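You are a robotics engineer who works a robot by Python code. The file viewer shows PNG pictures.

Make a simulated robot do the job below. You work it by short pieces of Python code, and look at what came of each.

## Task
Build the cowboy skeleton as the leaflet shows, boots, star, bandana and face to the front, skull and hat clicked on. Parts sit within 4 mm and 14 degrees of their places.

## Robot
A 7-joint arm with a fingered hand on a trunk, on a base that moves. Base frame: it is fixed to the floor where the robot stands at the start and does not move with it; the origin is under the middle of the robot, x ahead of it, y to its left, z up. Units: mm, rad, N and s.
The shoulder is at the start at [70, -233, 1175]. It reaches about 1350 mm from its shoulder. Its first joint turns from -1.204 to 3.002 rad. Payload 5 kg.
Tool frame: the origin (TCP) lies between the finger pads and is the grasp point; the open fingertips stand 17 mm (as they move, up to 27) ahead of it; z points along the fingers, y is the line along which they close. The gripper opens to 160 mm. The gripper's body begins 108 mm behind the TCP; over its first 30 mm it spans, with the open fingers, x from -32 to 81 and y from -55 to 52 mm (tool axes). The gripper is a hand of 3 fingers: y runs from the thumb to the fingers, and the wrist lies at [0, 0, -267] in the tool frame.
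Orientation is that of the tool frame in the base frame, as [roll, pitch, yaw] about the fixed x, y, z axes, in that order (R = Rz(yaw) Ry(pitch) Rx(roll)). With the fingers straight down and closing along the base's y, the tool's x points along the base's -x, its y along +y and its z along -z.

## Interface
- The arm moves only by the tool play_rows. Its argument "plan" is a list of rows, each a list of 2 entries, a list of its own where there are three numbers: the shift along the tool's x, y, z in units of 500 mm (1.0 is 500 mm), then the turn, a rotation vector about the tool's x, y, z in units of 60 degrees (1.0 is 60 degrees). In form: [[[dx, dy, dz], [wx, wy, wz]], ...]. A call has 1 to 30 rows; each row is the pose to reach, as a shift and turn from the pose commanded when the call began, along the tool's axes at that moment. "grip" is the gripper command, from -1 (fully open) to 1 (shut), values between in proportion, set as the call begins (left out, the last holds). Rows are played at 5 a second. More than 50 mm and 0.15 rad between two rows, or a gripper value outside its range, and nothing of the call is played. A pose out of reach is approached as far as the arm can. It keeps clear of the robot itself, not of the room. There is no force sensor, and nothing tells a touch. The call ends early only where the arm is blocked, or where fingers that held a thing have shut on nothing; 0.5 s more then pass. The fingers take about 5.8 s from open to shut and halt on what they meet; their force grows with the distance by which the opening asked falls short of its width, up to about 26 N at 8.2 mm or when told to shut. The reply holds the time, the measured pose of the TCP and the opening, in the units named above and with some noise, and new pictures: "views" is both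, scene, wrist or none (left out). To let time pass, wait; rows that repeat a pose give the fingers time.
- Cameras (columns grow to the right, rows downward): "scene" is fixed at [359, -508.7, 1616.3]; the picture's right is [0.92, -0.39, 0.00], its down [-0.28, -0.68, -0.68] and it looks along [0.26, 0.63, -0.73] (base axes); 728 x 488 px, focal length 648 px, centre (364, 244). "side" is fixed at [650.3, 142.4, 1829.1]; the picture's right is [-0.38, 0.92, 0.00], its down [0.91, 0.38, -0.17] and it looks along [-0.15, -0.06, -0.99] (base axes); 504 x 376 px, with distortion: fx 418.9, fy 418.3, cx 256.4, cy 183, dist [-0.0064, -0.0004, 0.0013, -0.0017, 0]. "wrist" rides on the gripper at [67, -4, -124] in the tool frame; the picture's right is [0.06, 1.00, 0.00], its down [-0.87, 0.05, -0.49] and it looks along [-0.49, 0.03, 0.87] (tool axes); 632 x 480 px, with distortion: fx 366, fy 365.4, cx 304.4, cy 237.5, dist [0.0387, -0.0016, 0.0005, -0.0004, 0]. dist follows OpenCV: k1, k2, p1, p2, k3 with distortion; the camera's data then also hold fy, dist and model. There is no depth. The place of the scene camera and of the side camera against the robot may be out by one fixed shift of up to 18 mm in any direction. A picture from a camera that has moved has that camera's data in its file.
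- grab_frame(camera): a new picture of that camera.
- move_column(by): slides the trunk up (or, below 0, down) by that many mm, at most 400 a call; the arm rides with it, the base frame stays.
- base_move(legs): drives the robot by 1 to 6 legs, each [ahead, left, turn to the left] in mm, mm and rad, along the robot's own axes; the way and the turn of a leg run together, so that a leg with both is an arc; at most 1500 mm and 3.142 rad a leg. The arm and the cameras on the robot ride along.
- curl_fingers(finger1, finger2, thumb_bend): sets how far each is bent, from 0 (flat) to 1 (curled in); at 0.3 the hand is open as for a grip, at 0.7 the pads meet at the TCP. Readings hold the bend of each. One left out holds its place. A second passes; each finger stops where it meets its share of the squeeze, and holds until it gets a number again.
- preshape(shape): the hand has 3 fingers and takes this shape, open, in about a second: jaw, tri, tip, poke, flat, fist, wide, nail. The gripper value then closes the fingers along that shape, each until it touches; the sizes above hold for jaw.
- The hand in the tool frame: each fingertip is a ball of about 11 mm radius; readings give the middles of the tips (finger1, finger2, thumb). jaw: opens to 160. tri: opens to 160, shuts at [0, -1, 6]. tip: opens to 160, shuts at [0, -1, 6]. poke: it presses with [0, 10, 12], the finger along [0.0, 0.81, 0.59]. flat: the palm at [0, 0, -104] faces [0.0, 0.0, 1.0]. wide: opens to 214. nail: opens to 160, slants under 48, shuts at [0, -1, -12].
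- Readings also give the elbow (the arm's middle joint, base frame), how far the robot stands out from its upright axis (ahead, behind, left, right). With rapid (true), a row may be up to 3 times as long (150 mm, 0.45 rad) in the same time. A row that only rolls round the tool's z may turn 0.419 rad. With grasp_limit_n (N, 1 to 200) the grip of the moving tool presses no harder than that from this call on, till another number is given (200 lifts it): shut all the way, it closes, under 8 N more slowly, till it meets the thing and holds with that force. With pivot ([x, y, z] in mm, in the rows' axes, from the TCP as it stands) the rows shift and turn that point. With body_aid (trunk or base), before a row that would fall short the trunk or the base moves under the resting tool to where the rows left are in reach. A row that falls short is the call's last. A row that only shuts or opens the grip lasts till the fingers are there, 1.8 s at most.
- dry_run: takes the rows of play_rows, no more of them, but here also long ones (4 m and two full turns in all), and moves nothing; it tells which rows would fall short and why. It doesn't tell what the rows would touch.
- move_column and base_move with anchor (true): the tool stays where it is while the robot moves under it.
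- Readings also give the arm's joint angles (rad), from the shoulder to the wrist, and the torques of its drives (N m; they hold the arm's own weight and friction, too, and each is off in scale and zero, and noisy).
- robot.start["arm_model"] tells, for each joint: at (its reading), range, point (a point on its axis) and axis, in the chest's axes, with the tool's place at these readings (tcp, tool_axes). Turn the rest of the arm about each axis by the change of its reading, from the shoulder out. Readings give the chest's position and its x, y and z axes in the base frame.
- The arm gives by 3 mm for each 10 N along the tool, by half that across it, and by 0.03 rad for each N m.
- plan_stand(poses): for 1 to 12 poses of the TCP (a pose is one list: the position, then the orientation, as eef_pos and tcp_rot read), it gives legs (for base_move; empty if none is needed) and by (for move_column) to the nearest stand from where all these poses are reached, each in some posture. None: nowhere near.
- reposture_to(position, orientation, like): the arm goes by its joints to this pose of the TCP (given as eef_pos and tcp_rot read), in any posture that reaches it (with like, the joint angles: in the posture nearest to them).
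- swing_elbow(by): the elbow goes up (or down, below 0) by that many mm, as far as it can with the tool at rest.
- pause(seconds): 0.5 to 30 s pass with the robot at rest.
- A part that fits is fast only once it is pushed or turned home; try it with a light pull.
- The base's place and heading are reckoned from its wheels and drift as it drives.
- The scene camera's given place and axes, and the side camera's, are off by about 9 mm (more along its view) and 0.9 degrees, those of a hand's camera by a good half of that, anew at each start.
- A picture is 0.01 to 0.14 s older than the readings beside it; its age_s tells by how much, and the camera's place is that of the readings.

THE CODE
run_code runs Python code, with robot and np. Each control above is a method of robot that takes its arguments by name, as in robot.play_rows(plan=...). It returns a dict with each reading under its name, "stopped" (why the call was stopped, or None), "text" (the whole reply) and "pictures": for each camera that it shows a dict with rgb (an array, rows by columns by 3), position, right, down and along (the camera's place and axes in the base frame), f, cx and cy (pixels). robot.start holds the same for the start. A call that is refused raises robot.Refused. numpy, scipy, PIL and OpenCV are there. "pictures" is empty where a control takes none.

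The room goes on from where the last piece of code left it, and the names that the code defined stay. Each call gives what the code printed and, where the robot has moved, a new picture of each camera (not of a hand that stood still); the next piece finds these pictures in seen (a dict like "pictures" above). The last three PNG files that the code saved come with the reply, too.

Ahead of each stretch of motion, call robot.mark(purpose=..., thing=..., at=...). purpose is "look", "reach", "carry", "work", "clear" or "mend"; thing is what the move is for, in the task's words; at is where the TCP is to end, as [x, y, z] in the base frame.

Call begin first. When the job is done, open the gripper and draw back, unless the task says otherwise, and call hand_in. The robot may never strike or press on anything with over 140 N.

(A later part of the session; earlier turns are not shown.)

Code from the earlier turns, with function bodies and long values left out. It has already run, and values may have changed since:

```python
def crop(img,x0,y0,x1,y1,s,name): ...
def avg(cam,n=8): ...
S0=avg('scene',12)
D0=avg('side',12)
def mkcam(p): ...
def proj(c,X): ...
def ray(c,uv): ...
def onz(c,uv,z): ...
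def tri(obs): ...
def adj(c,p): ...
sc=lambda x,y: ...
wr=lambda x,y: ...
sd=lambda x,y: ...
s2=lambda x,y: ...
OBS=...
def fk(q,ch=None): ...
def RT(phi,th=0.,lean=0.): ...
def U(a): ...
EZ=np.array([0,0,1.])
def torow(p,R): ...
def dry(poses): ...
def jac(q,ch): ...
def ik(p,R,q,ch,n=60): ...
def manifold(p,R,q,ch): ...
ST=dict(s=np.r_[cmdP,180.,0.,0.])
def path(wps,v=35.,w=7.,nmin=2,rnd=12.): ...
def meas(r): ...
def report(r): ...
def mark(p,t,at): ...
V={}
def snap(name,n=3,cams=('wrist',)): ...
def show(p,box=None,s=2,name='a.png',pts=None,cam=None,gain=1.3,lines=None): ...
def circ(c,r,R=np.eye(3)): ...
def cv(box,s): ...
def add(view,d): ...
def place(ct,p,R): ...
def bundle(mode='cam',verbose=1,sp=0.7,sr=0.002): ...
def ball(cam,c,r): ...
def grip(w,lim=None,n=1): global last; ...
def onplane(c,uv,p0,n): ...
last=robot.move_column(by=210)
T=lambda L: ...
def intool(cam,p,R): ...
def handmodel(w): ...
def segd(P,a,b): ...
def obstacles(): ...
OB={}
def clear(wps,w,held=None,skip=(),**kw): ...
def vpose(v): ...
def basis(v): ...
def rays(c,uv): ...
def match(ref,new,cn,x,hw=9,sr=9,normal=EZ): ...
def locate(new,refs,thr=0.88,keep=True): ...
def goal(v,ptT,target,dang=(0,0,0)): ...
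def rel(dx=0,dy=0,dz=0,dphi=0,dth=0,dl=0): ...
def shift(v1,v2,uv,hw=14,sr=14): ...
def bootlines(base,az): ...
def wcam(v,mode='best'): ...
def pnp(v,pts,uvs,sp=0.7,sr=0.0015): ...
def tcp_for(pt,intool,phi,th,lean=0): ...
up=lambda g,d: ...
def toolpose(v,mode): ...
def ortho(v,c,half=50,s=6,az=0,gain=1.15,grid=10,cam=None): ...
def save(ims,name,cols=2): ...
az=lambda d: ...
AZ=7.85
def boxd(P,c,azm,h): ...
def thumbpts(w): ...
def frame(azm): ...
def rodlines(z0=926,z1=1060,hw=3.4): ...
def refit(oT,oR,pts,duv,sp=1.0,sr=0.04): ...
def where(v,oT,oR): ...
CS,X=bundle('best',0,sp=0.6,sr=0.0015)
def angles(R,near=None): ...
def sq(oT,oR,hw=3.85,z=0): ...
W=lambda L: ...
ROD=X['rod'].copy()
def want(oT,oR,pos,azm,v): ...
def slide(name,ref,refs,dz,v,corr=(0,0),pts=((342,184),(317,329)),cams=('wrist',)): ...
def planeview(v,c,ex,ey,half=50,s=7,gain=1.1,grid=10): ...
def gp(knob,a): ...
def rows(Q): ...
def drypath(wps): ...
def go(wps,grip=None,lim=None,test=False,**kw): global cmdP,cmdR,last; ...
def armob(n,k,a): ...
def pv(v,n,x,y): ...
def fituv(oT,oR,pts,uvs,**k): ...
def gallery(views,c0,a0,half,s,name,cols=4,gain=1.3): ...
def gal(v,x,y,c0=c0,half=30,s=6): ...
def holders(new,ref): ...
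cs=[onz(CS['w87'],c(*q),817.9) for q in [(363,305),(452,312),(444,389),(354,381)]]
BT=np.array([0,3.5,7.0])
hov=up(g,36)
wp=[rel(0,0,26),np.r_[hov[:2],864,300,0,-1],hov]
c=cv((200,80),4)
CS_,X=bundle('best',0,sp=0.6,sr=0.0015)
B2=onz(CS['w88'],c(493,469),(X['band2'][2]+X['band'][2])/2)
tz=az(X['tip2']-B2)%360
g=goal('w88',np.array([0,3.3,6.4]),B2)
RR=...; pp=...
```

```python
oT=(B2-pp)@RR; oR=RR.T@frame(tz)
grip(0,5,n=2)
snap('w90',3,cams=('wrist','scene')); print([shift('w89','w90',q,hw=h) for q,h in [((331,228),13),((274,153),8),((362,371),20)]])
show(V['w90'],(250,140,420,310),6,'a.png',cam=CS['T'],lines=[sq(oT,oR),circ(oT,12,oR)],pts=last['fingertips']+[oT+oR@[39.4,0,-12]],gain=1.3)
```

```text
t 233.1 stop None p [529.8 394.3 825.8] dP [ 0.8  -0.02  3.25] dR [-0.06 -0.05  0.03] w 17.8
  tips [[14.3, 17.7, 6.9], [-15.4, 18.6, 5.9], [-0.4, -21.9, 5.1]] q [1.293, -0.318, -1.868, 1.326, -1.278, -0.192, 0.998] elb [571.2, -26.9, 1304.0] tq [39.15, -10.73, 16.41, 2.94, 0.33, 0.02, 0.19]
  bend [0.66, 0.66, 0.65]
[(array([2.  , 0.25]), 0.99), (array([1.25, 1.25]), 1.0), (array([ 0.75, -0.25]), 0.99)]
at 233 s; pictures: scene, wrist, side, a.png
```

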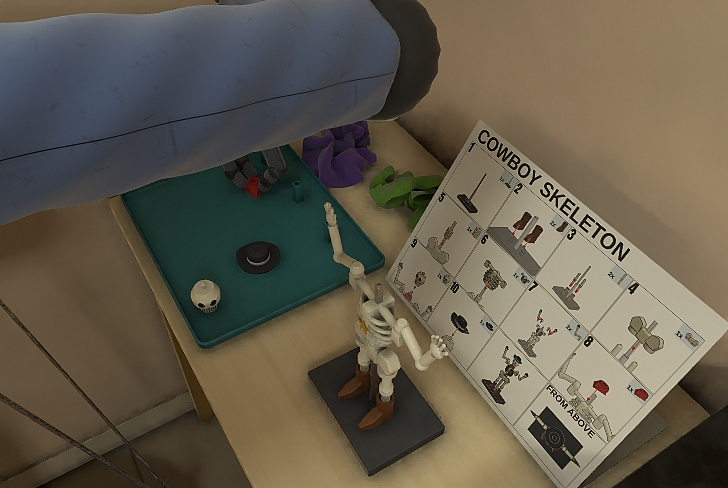

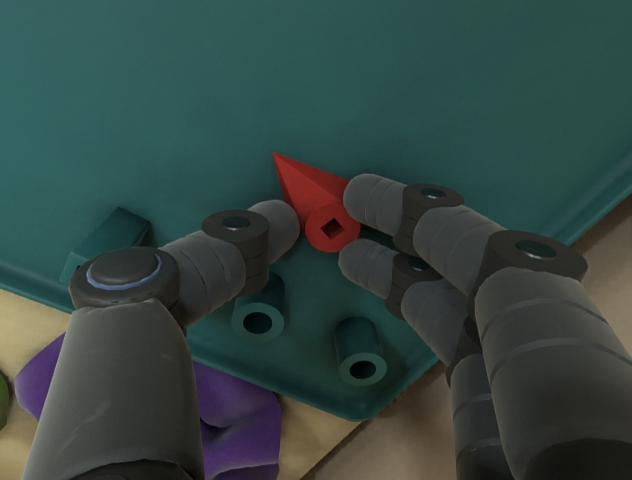

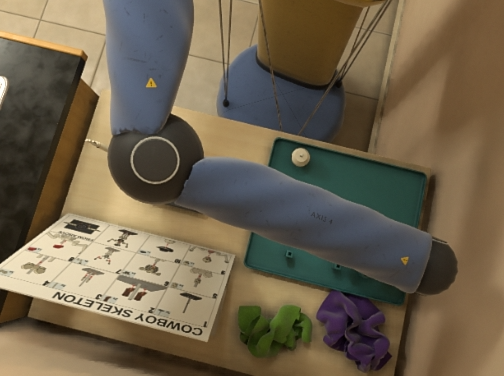

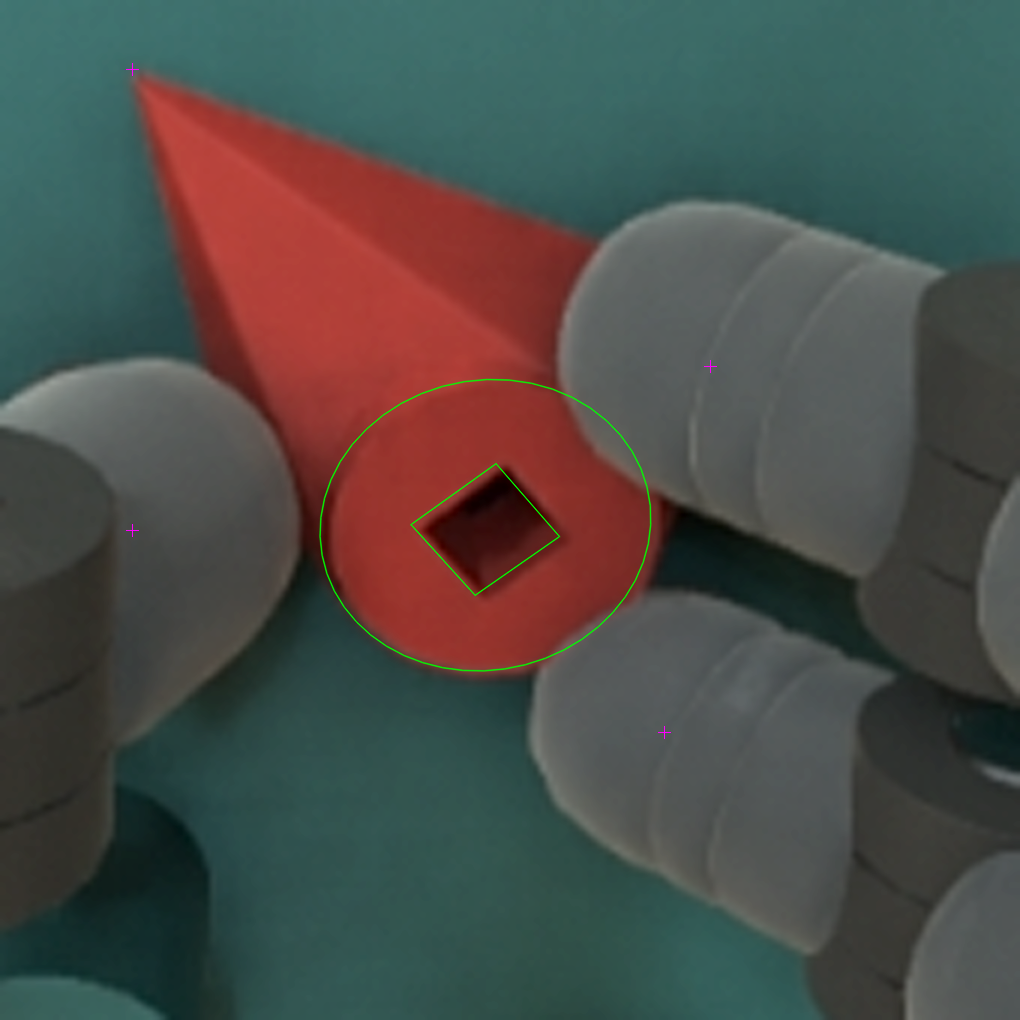

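```python
pl=tcp_for(np.r_[ROD[:2],1051.3],oT,145,0,-2); mark('carry','bandana',pl)
go([rel(0.3,-0.5,6)],v=3,rnd=0)
snap('w91',3,cams=('wrist','scene')); print([shift('w90','w91',q,hw=h) for q,h in [((332,228),9),((275,154),8),((362,371),20)]])
show(V['w91'],(250,140,420,310),6,'a.png',cam=CS['T'],lines=[sq(oT,oR),circ(oT,12,oR)],pts=last['fingertips']+[oT+oR@[39.4,0,-12]],gain=1.3)
```

```text
t 234.4 stop None p [527.5 393.2 830. ] dP [-1.8  -0.62  1.45] dR [-0.09 -0.    0.03] w 17.7
  tips [[15.3, 16.2, 6.8], [-15.4, 17.9, 6.4], [-0.4, -21.9, 5.1]] q [1.299, -0.314, -1.861, 1.337, -1.283, -0.19, 1.004] elb [570.7, -26.4, 1305.3] tq [40.17, -9.87, 17.97, 3.31, 0.27, -0.02, 0.16]
[(array([0., 0.]), 1.0), (array([-0.75,  0.25]), 0.99), (array([-1.75, -7.  ]), 0.99)]
at 234 s; pictures: scene, wrist, side, a.png
```

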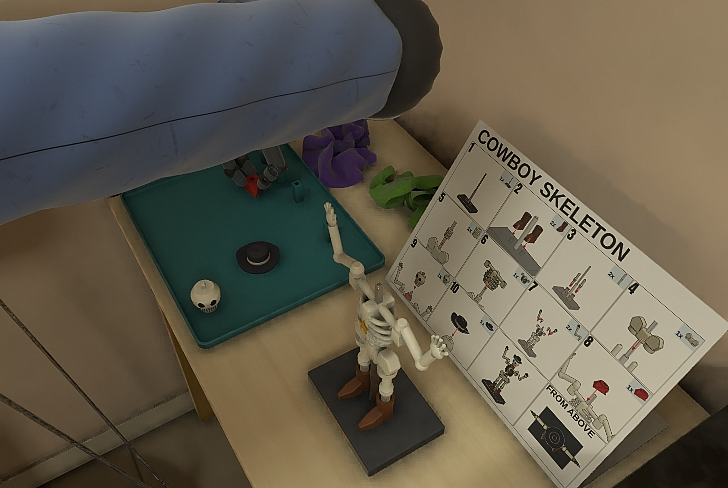

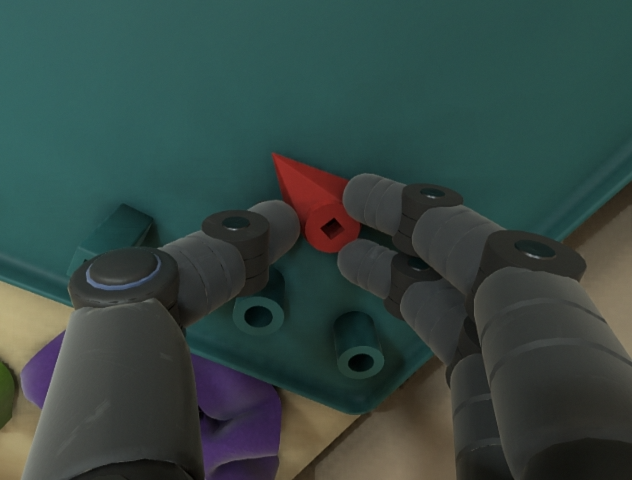

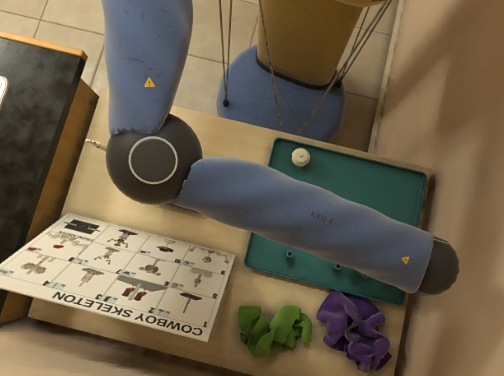

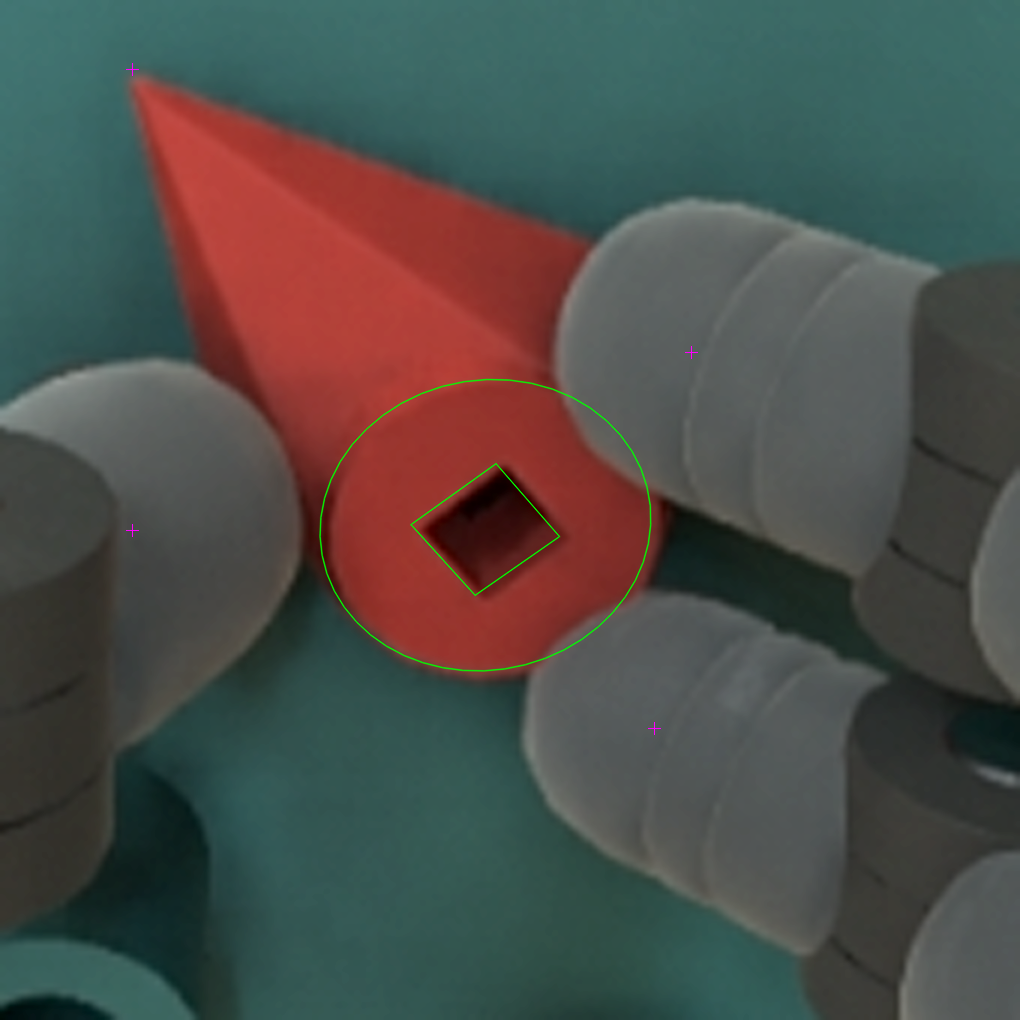

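```python
BP=np.array([[0,0,0],[39.4,0,-12]])
oT,oR=refit(oT,oR,BP,[(1.25,0.5),(0,1.3)],sp=0.5,sr=0.01)
CS['w91']=wcam('w91'); ROD=X['rod'].copy()
pl=want(oT,oR,np.r_[ROD[:2],1051.3],187.85,'w91'); print(pl)
hov=tcp_for(ROD,[14,5,52],*pl[3:])
w1_=np.r_[516,335,862,209,0,-2]
wp=[np.r_[478,130,1040,175,0,-2],np.r_[490,-30,1122,152,0,-2],np.r_[hov[0]-14,hov[1]+12,hov[2]+8,pl[3:]],hov]
held=np.array([np.r_[oT+oR@np.array(p),r] for p,r in [((0,0,-7),14),((20,0,-9),9),((37,0,-12),3)]])
clear([w1_]+wp,18,held=held,v=35,rnd=18)
if drypath([w1_]+wp+[pl]):
    go([rel(0,-3,12),w1_],v=25,rnd=6)
    snap('w92',2); sh=[shift('w91','w92',q,hw=h) for q,h in [((332,228),9),((275,154),8)]]; print(sh)
    if max(np.abs(s[0]).max() for s in sh)<1.1:
        go(wp,v=35,rnd=18)
        snap('w93',3,cams=('wrist','scene','side')); locate('w93',{'w19':['c3','c4']},keep=False); print([shift('w91','w93',q,hw=h) for q,h in [((332,228),9),((283,162),7)]])
        pp,RR=vpose('w93')
        show(V['w93'],(250,110,420,280),6,'a.png',cam=CS['w93'],lines=[W(sq(oT,oR)),W(circ(oT,12,oR)),sq(ROD,frame(AZ),2)],pts=W([oT+oR@[39.4,0,-12]]),gain=1.1)
        show(V['w93_S'],(330,230,440,340),8,'b.png',gain=1.4,cam=CS['S'],lines=[W(sq(oT,oR))],pts=W([oT+oR@[39.4,0,-12]]))
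```

```text
refit [-0.12  0.47 -0.18  0.2  -0.18  0.66] [-0.2  0.   0.1 -0. ]
[ 551.33 -104.66 1056.64  144.39    0.06   -2.27]
{'rod': (np.float64(20.0), 0.96, [0.0, 4.0, 14.0]), 'aLf': (np.float64(22.8), 0.71, [-15.0, 20.0, 6.0]), 'aLh': (np.float64(14.7), 0.73, [-15.0, 20.0, 6.0]), 'aLh2': (np.float64(15.4), 0.7, [-15.0, 20.0, 6.0]), 'hold': (np.float64(20.9), 0.0, [0.0, -24.0, -2.0]), 'holdb': (np.float64(35.2), 0.0, [-15.0, 36.0, -13.0]), 'hold1': (np.float64(21.3), 0.0, [0.0, -54.0, -52.0])}
18 every row is in reach
t 236.1 stop None p [516.3 334.5 863.9] dP [ 0.3 -0.5  1.9] dR [0.16 0.02 0.31] w 17.7
  tips [[15.3, 16.2, 6.8], [-15.4, 17.9, 6.4], [-0.4, -21.9, 5.1]] q [1.363, -0.209, -1.859, 1.552, -1.286, -0.19, 1.25] elb [598.4, -78.0, 1335.9] tq [41.35, -7.64, 18.82, 2.9, 0.13, 0.14, 0.1]
[(array([0.25, 0.5 ]), 0.82), (array([0., 0.]), 0.99)]
t 241.1 stop None p [ 559.4 -116.1 1119.6] dP [-0.74 -0.94  2.48] dR [-0.3   0.08  0.22] w 17.7
  tips [[15.3, 16.2, 6.8], [-15.4, 17.9, 6.4], [-0.4, -21.9, 5.1]] q [1.929, 0.609, -1.95, 2.316, -1.232, 0.072, 2.288] elb [527.3, -525.2, 1611.5] tq [37.25, -5.03, 14.8, -2.26, 0.32, -0.12, 0.25]
[('c3', 0.5), ('c4', 0.99)]
pnp [ 0.06  0.43 -0.1   0.04 -0.01 -0.  ] [[0.1, -0.1]]
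[(array([1.25, 1.5 ]), 0.75), (array([6.5, 5.5]), 0.6)]
at 241 s; pictures: scene, wrist, side, a.png, b.png
```

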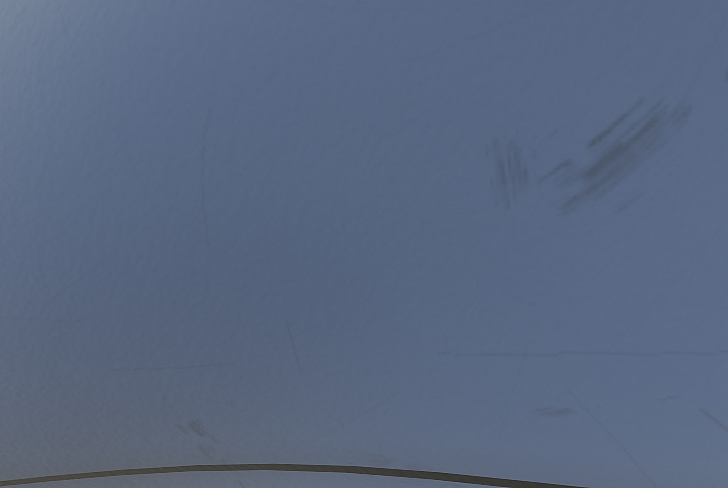

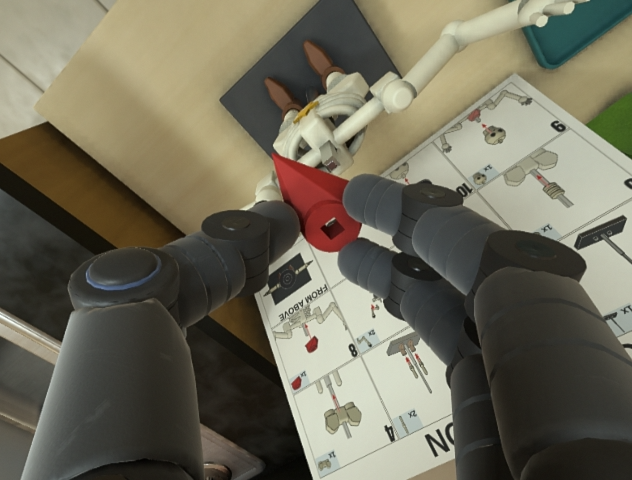

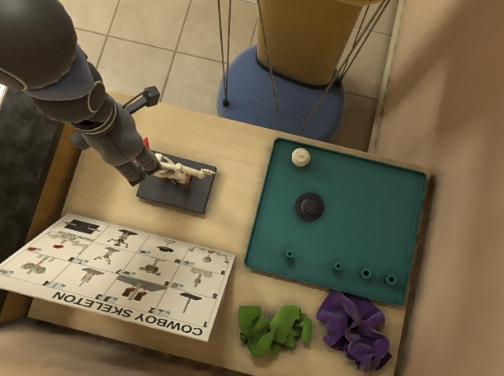

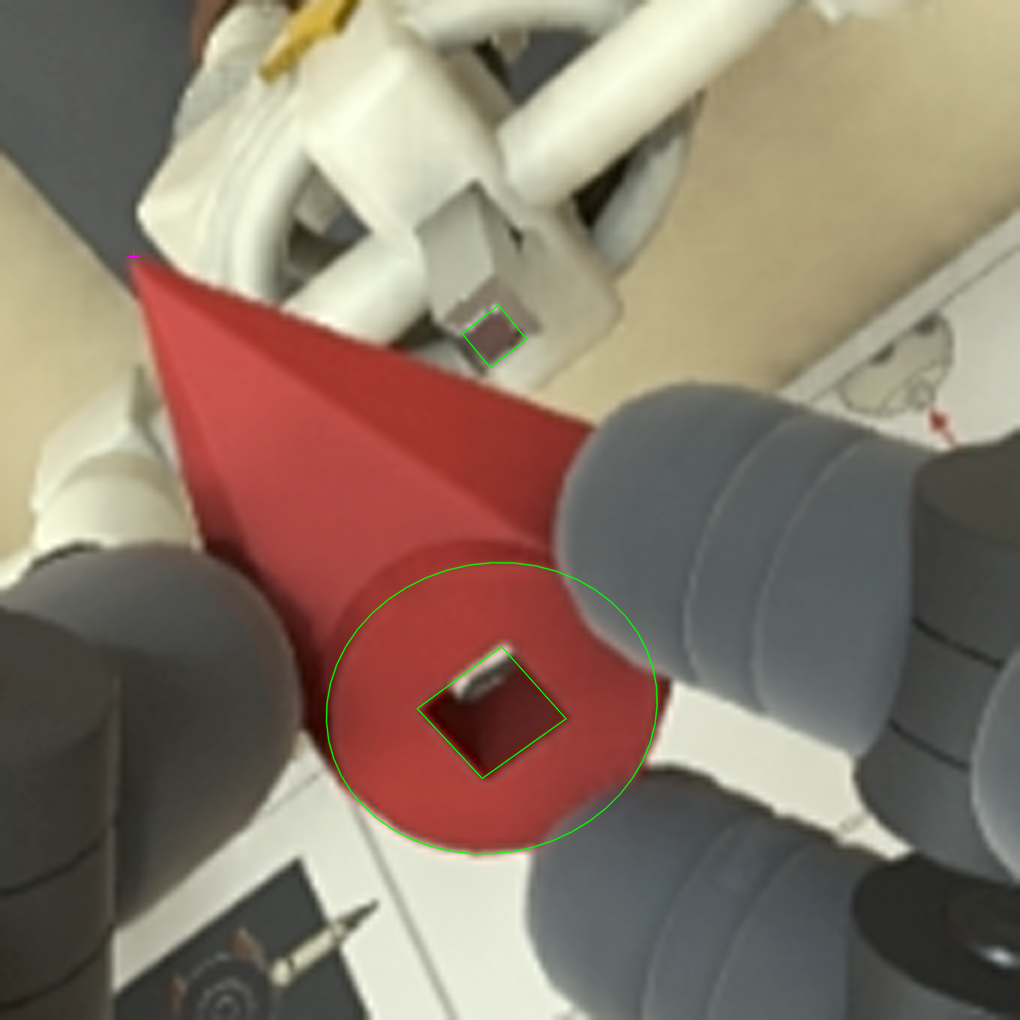

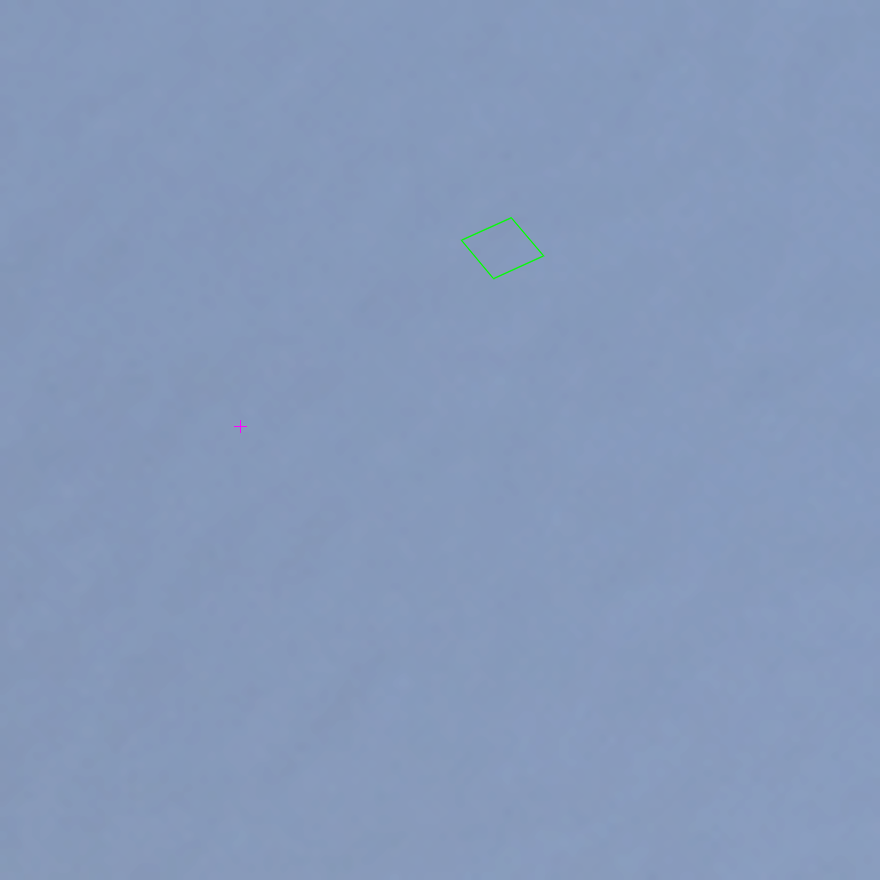

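```python
c=cv((250,110),6)
add('w93',{'rod':c(493,337)})
uv,s=match('w19','w93',CS['w93'],X['c4']); pnp('w93',[ROD,X['c4']],[c(493,337),uv])
t=want(oT,oR,ROD+EZ*17,187.85,'w93'); print(t-ST['s'])
go([up(t,7),t],v=8,rnd=3)
snap('w94',3); locate('w94',{'w93':['c4','c1']},keep=False)
print(where('w94',oT,oR)-ROD); pp,RR=vpose('w94')
show(V['w94'],(250,110,420,280),6,'a.png',cam=CS['w94'],lines=[W(sq(oT,oR)),W(sq(oT,oR,3.85,-14)),sq(ROD,frame(AZ),2)],pts=W([oT+oR@[39.4,0,-12]]),gain=1.1)
```

```text
pnp [ 0.07  0.53 -0.18  0.04 -0.02  0.  ] [[-0.0, -0.0], [0.2, -0.0]]
[ -9.01   9.97 -28.18  -0.19  -0.17  -0.17]
t 242.9 stop None p [ 551.  -105.1 1089.9] dP [-0.13  0.1   0.96] dR [-0.13 -0.18  0.02] w 17.7
  tips [[15.3, 16.2, 6.8], [-15.4, 17.9, 6.4], [-0.4, -21.9, 5.1]] q [1.883, 0.585, -1.97, 2.32, -1.208, 0.009, 2.316] elb [535.7, -515.0, 1592.8] tq [38.56, -3.87, 15.63, -1.03, 0.21, -0.22, 0.1]
[('c4', 1.0), ('c1', 0.0)]
pnp [-0.43  0.07 -0.05  0.01  0.03 -0.01] [[-0.1, -0.1]]
obj [ 553.04 -101.51 1083.23] az -172.37 up [-0.2  -0.14]
[-0.17  0.1  16.29]
at 243 s; pictures: scene, wrist, side, a.png
```

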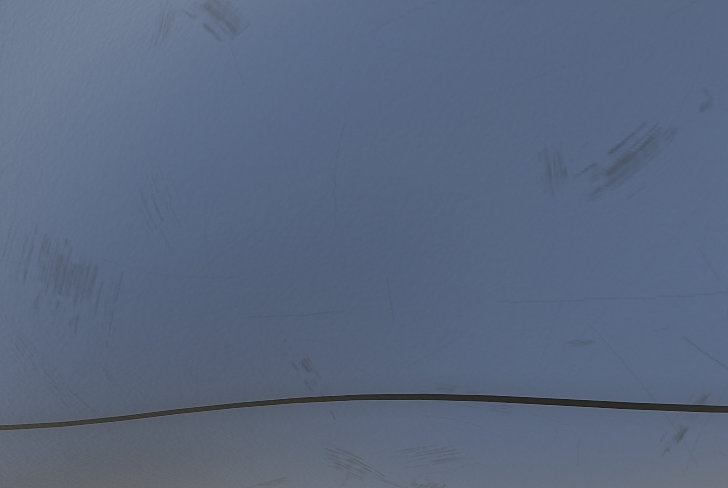

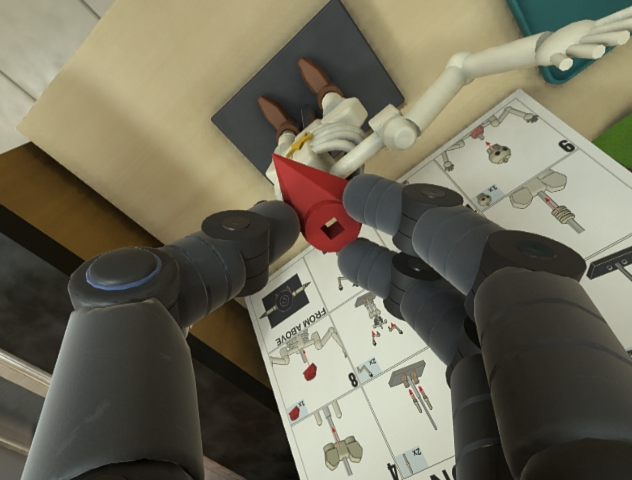

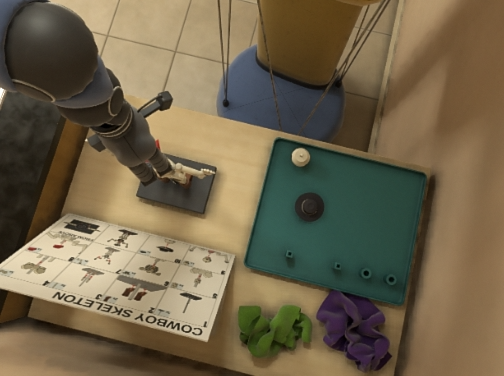

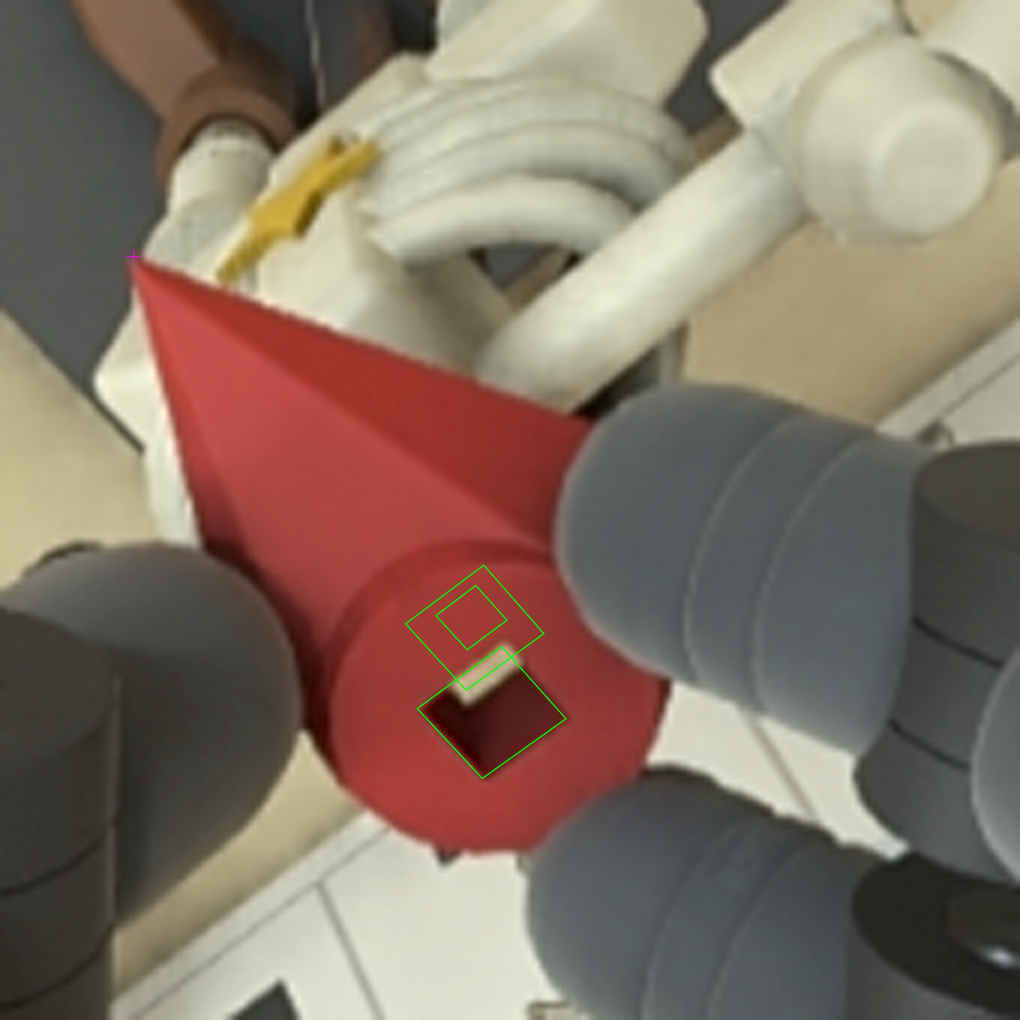

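```python
go([rel(0,0.1,-14)],v=2.5,rnd=0)
snap('w95',2); locate('w95',{'w94':['c4']},keep=False)
e=where('w95',oT,oR)-ROD; print(e); pp,RR=vpose('w95')
show(V['w95'],(250,110,450,280),6,'a.png',cam=CS['w95'],lines=[W(sq(oT,oR)),sq(ROD,frame(AZ),2)],pts=W([oT+oR@[39.4,0,-12]]),gain=1.1)
```

```text
t 244.8 stop None p [ 551.2 -104.4 1077.3] dP [0.07 0.7  2.36] dR [-0.13 -0.18  0.02] w 17.9
  tips [[15.3, 16.2, 6.8], [-15.4, 17.9, 6.4], [-0.4, -21.9, 5.1]] q [1.861, 0.583, -1.979, 2.314, -1.203, -0.017, 2.311] elb [542.0, -512.7, 1581.7] tq [39.32, -3.77, 16.16, -1.08, 0.28, -0.51, 0.12]
[('c4', 1.0)]
pnp [-0.55 -0.09 -0.01 -0.01  0.04 -0.01] [[-0.1, -0.1]]
obj [ 553.08 -101.54 1069.77] az -172.37 up [-0.2  -0.13]
[-0.13  0.07  2.83]
at 245 s; pictures: scene, wrist, side, a.png
```

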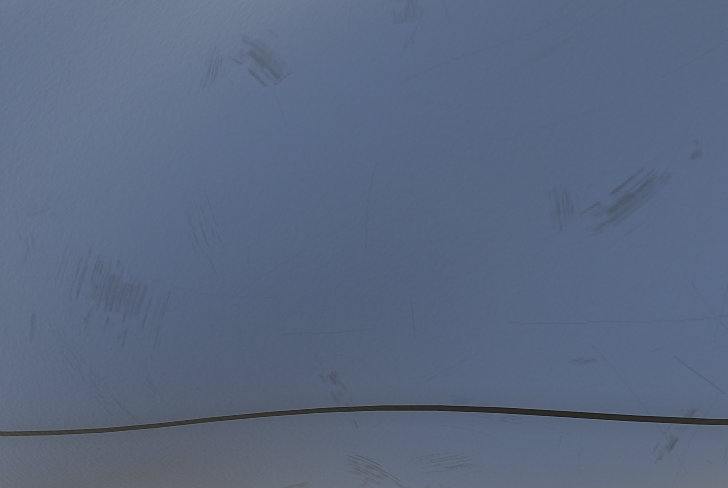

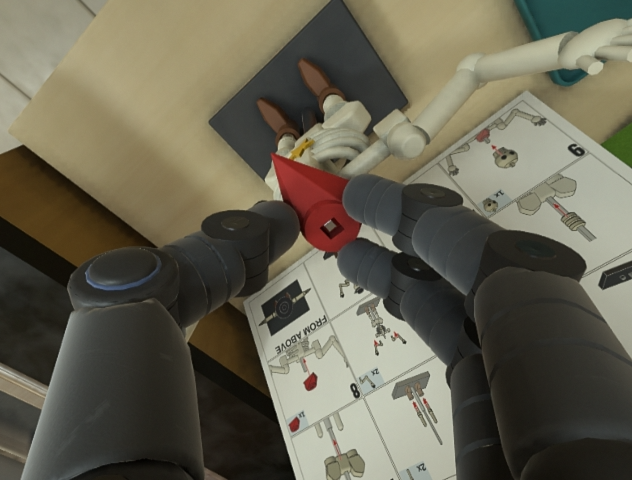

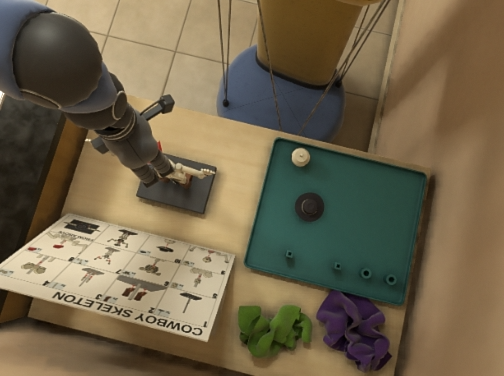

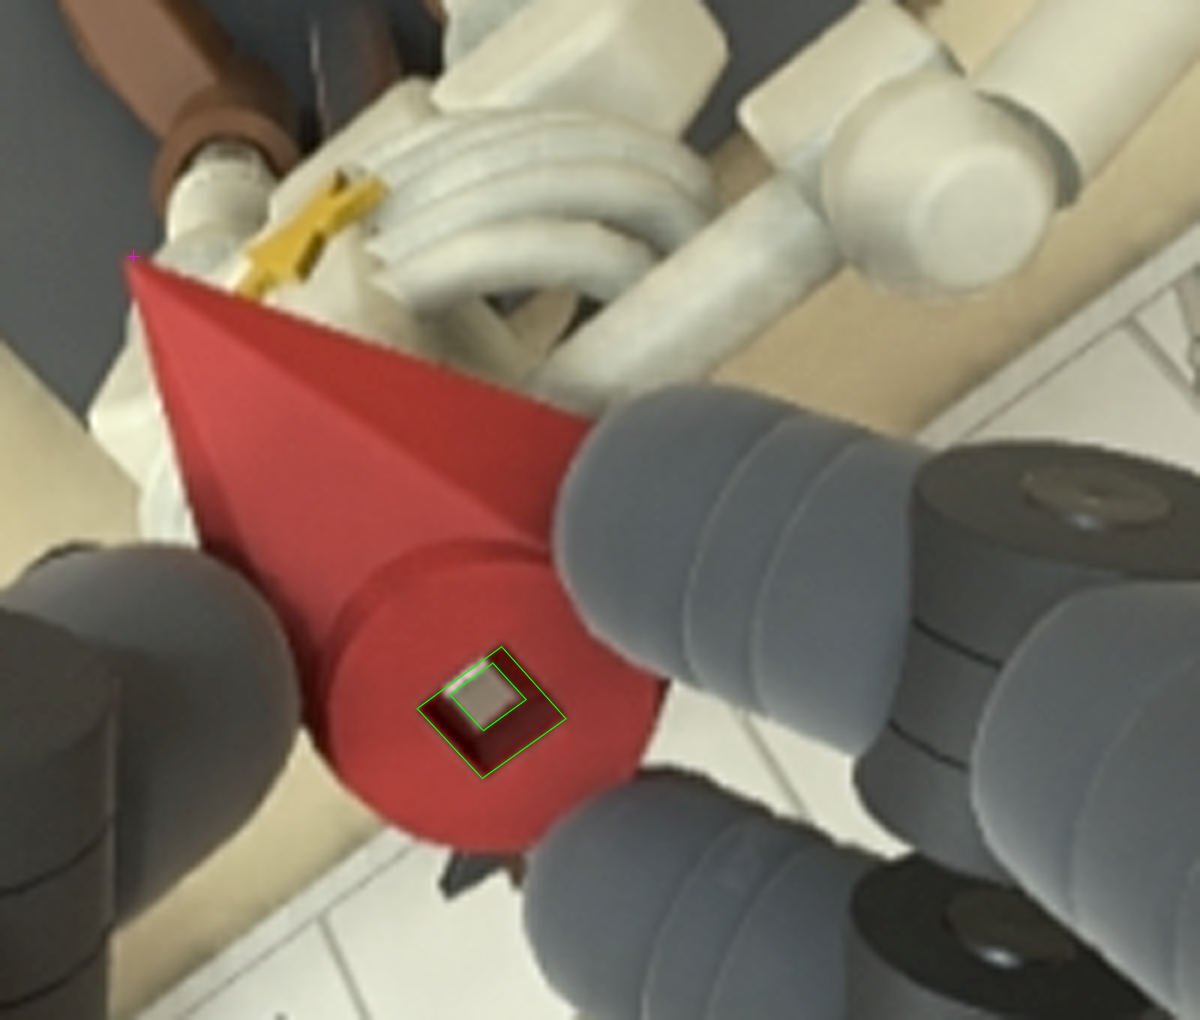

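```python
go([rel(0,0,-19.6)],v=3,rnd=0)
snap('w96',2,cams=('wrist','side')); locate('w96',{'w95':['c4']},keep=False)
e=where('w96',oT,oR)-ROD; print(e); pp,RR=vpose('w96')
KL=onz(CS['w95'],(250+975/6,110+212/6),1052.3); print(KL)
show(V['w96'],(250,110,450,280),6,'a.png',cam=CS['w96'],lines=[W(sq(oT,oR)),sq(ROD,frame(AZ),2),circ(KL,5)],pts=W([oT+oR@[39.4,0,-12]]),gain=1.1)
```

```text
t 246.9 stop None p [ 550.  -104.1 1057.2] dP [-1.13  1.    1.86] dR [-0.13 -0.18  0.02] w 17.9
  tips [[15.3, 16.2, 6.8], [-15.1, 19.3, 6.5], [-0.4, -21.9, 5.1]] q [1.829, 0.578, -1.99, 2.304, -1.197, -0.052, 2.302] elb [547.2, -509.7, 1567.9] tq [38.5, -3.96, 15.81, 0.44, 0.36, -0.13, 0.15]
[('c4', 1.0)]
pnp [-0.11 -0.16  0.04 -0.01  0.01 -0.  ] [[-0.1, 0.0]]
obj [ 552.85 -101.47 1050.33] az -172.36 up [-0.23 -0.12]
[ -0.36   0.14 -16.61]
[ 545.52  -54.76 1052.3 ]
at 247 s; pictures: scene, wrist, side, a.png
```

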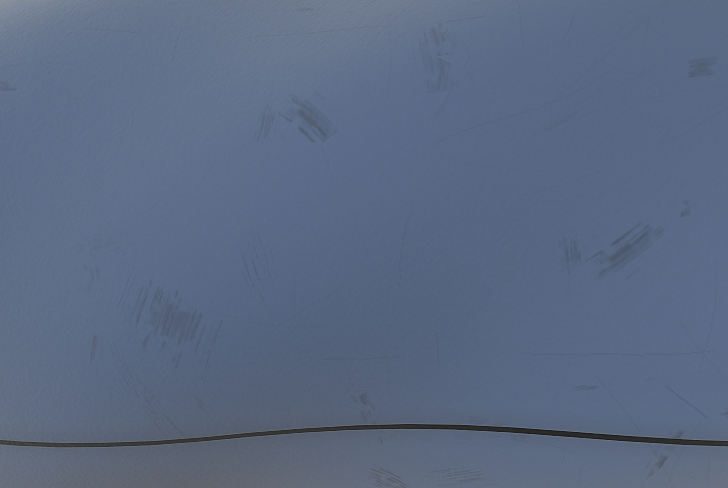

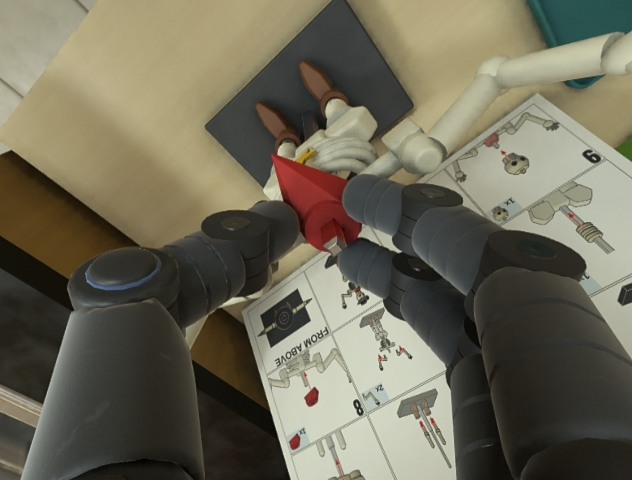

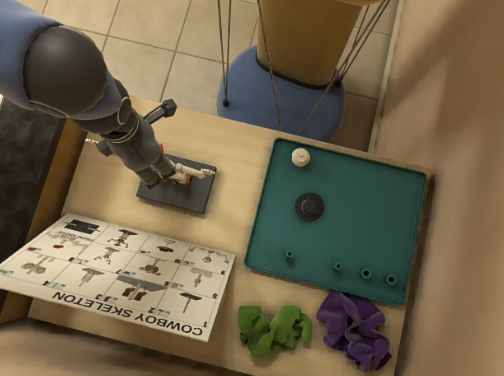

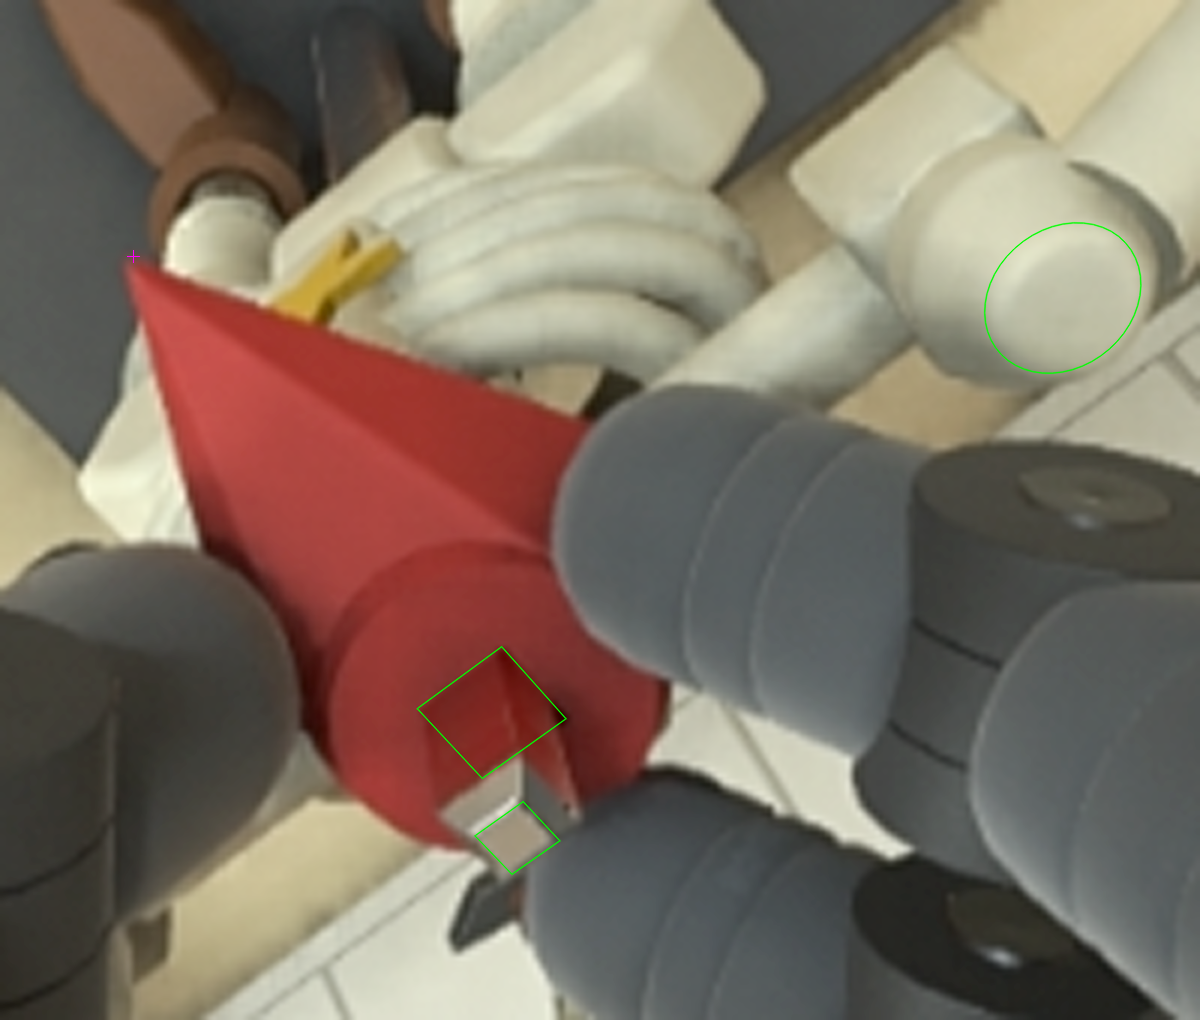

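```python
go([rel(0.1,0,-1.2)],v=2,rnd=0)
snap('w97',2); print([shift('w96','w97',q,hw=h) for q,h in [((277,157),5),((336,249),6),((425,158),16)]])
t1=rel(0,0,62); mark('clear','bandana',t1); grip(28,n=1)
snap('w98',2); print([shift('w97','w98',q,hw=h) for q,h in [((277,157),5),((336,249),6),((425,158),16)]])
show(V['w98'],(250,110,450,280),6,'a.png',cam=CS['T'],lines=[sq(oT,oR),circ(oT,12,oR)],pts=[oT+oR@[39.4,0,-12]],gain=1.1)
```

```text
t 247.6 stop None p [ 550.2 -104.  1056.8] dP [-1.03  1.1   2.66] dR [-0.13 -0.18  0.02] w 18.0
  tips [[15.3, 16.2, 6.8], [-15.1, 19.3, 6.5], [-0.4, -21.9, 5.1]] q [1.827, 0.579, -1.99, 2.304, -1.196, -0.054, 2.3] elb [545.7, -512.5, 1566.9] tq [38.03, -3.6, 14.93, -1.23, 0.3, -0.23, 0.1]
[(array([-0.5 , -0.25]), 0.99), (array([-0.5,  0. ]), 0.96), (array([-0.25,  0.25]), 1.0)]
t 248.7 stop None p [ 550.5 -104.6 1055.5] dP [-0.73  0.5   1.36] dR [-0.13 -0.18  0.02] w 27.3
  tips [[15.1, 25.5, 7.1], [-15.2, 23.8, 5.6], [-0.2, -26.3, 4.7]] q [1.827, 0.578, -1.991, 2.302, -1.196, -0.054, 2.3] elb [545.7, -512.5, 1566.9] tq [39.44, -3.74, 15.21, -0.45, 0.33, -0.11, 0.25]
  bend [0.63, 0.64, 0.63]
[(array([-0.25, -0.25]), 0.99), (array([-0.25,  0.75]), 0.93), (array([-0.25,  0.  ]), 0.99)]
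at 249 s; pictures: scene, wrist, side, a.png
```

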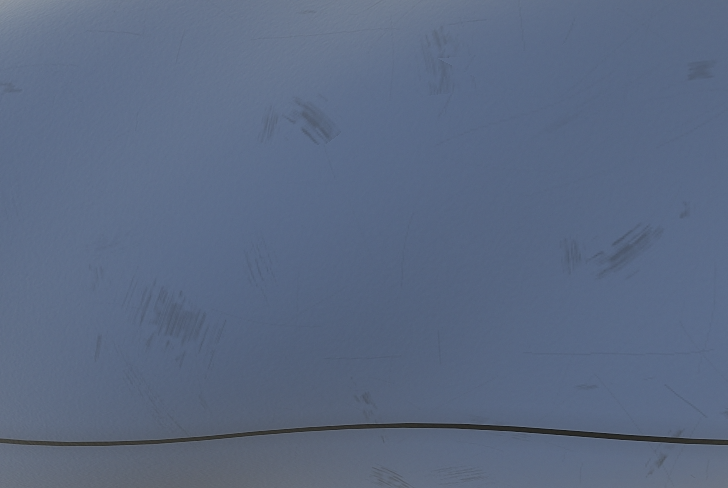

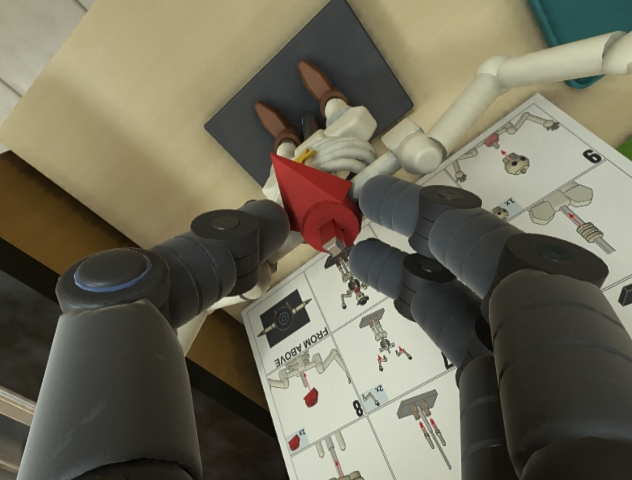

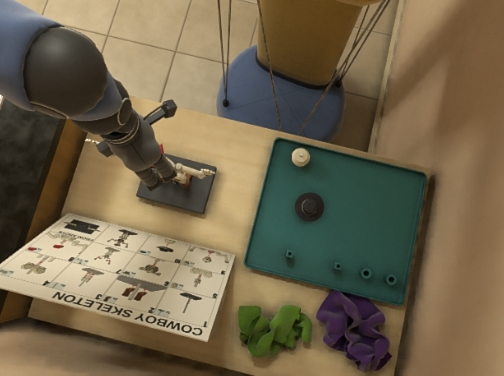

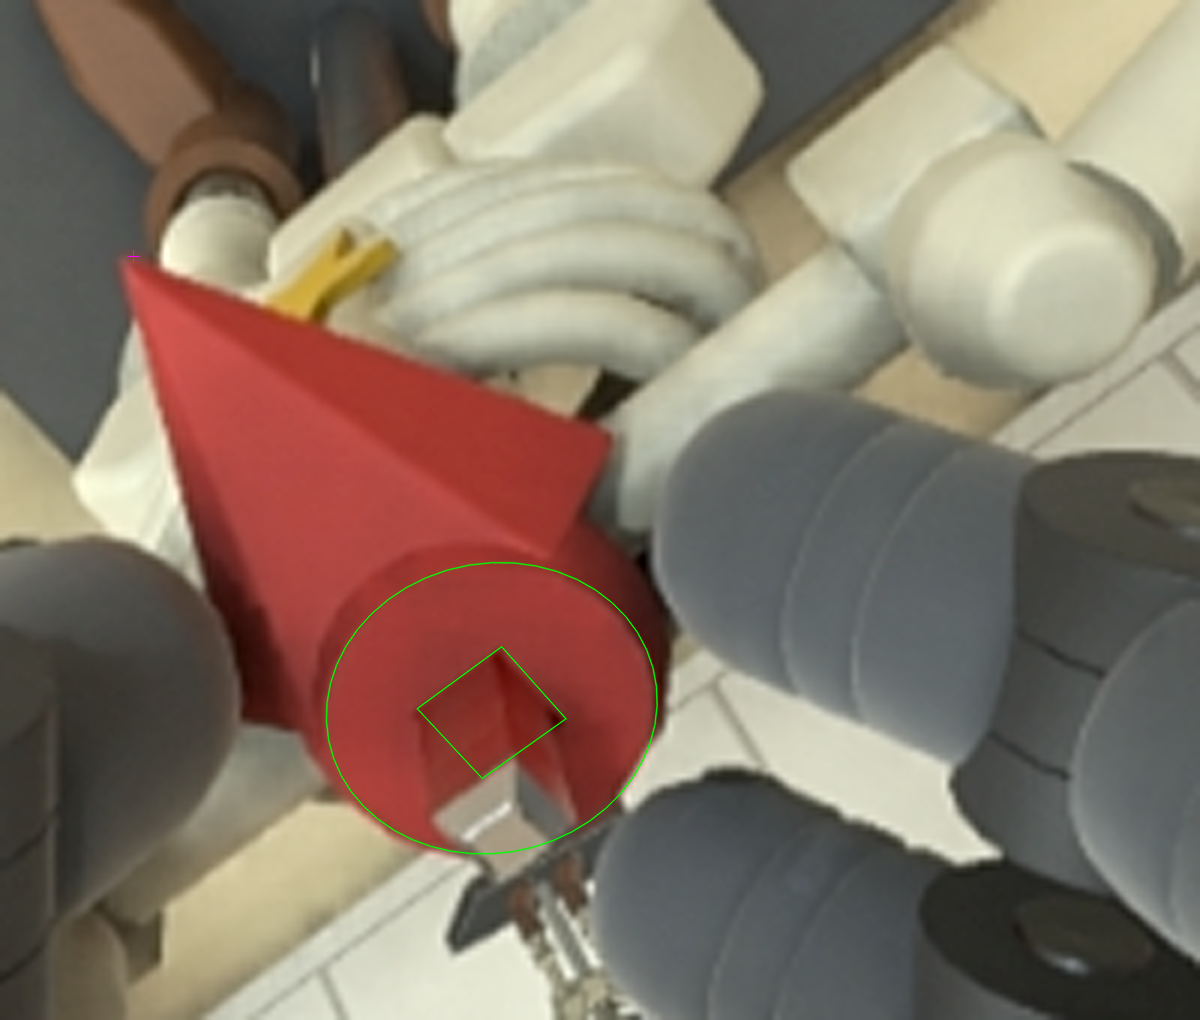

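```python
go([t1],v=22,rnd=0)
snap('w99',2); locate('w99',{'w93':['c4']},keep=False)
def visible(c0,maxd=420):
    out=[]
    for v in CS:
        if v in('T',) or '_' in v: continue
        im={'S':S0,'D':D0}.get(v,V.get(v))
        if im is None or (c0-CS[v]['C'])@CS[v]['R'][:,2]<30: continue
        uv=proj(CS[v],c0)[0]; H_,W_=im['rgb'].shape[:2]; d=np.linalg.norm(c0-CS[v]['C'])
        if 10<uv[0]<W_-10 and 10<uv[1]<H_-10 and d<maxd: out.append((v,int(d),im['rgb'][int(uv[1]),int(uv[0])].tolist()))
    return out
print(visible(X['skull']-EZ*28,520)); print(visible(X['hat']-EZ*12))
show(V['w99'],(250,40,450,240),5,'a.png',cam=CS['w99'],lines=[circ(np.r_[ROD[:2],1050.2],12),sq(ROD,frame(AZ),2)],gain=1.05)
```

```text
t 250.3 stop None p [ 549.7 -104.3 1117.2] dP [-1.53  0.8   1.06] dR [-0.13 -0.18  0.02] w 27.4
  tips [[15.1, 25.5, 7.1], [-15.2, 23.8, 5.6], [-0.2, -26.3, 4.7]] q [1.92, 0.593, -1.939, 2.332, -1.229, 0.061, 2.327] elb [528.8, -517.1, 1610.9] tq [37.53, -4.87, 15.18, -2.38, 0.2, -0.2, 0.15]
[('c4', 1.0)]
pnp [-0.16  0.11 -0.04  0.01  0.01 -0.  ] [[0.0, -0.1]]
[('W0', 514, [186, 184, 156]), ('w1', 206, [184, 183, 155]), ('w10', 169, [178, 176, 147]), ('w2', 176, [148, 146, 120]), ('w29', 481, [182, 180, 152]), ('w37', 482, [30, 28, 23]), ('w38', 475, [39, 37, 32]), ('w4', 358, [152, 149, 121]), ('w5', 480, [181, 179, 151]), ('w6', 463, [184, 183, 153]), ('w8', 458, [182, 181, 152]), ('w9', 190, [165, 164, 135]), ('w47', 475, [166, 165, 138]), ('w48', 474, [169, 167, 140]), ('w65', 477, [172, 169, 140]), ('w66', 469, [171, 168, 138]), ('w67', 455, [172, 169, 137]), ('w68', 450, [161, 157, 128]), ('w70', 449, [169, 166, 136]), ('w71', 505, [173, 169, 140])]
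[('w1', 275, [50, 51, 48]), ('w10', 228, [34, 33, 33]), ('w2', 257, [29, 27, 23]), ('w4', 413, [43, 43, 42]), ('w40', 205, [43, 42, 42]), ('w9', 246, [55, 59, 55]), ('w41', 173, [46, 46, 46]), ('w42', 173, [46, 45, 46]), ('w61', 243, [55, 53, 45]), ('w62', 207, [78, 78, 71]), ('w64', 239, [101, 101, 90]), ('w72', 284, [39, 39, 39]), ('w73', 261, [47, 49, 45]), ('w75', 279, [35, 35, 35])]
at 250 s; pictures: scene, wrist, side, a.png
```

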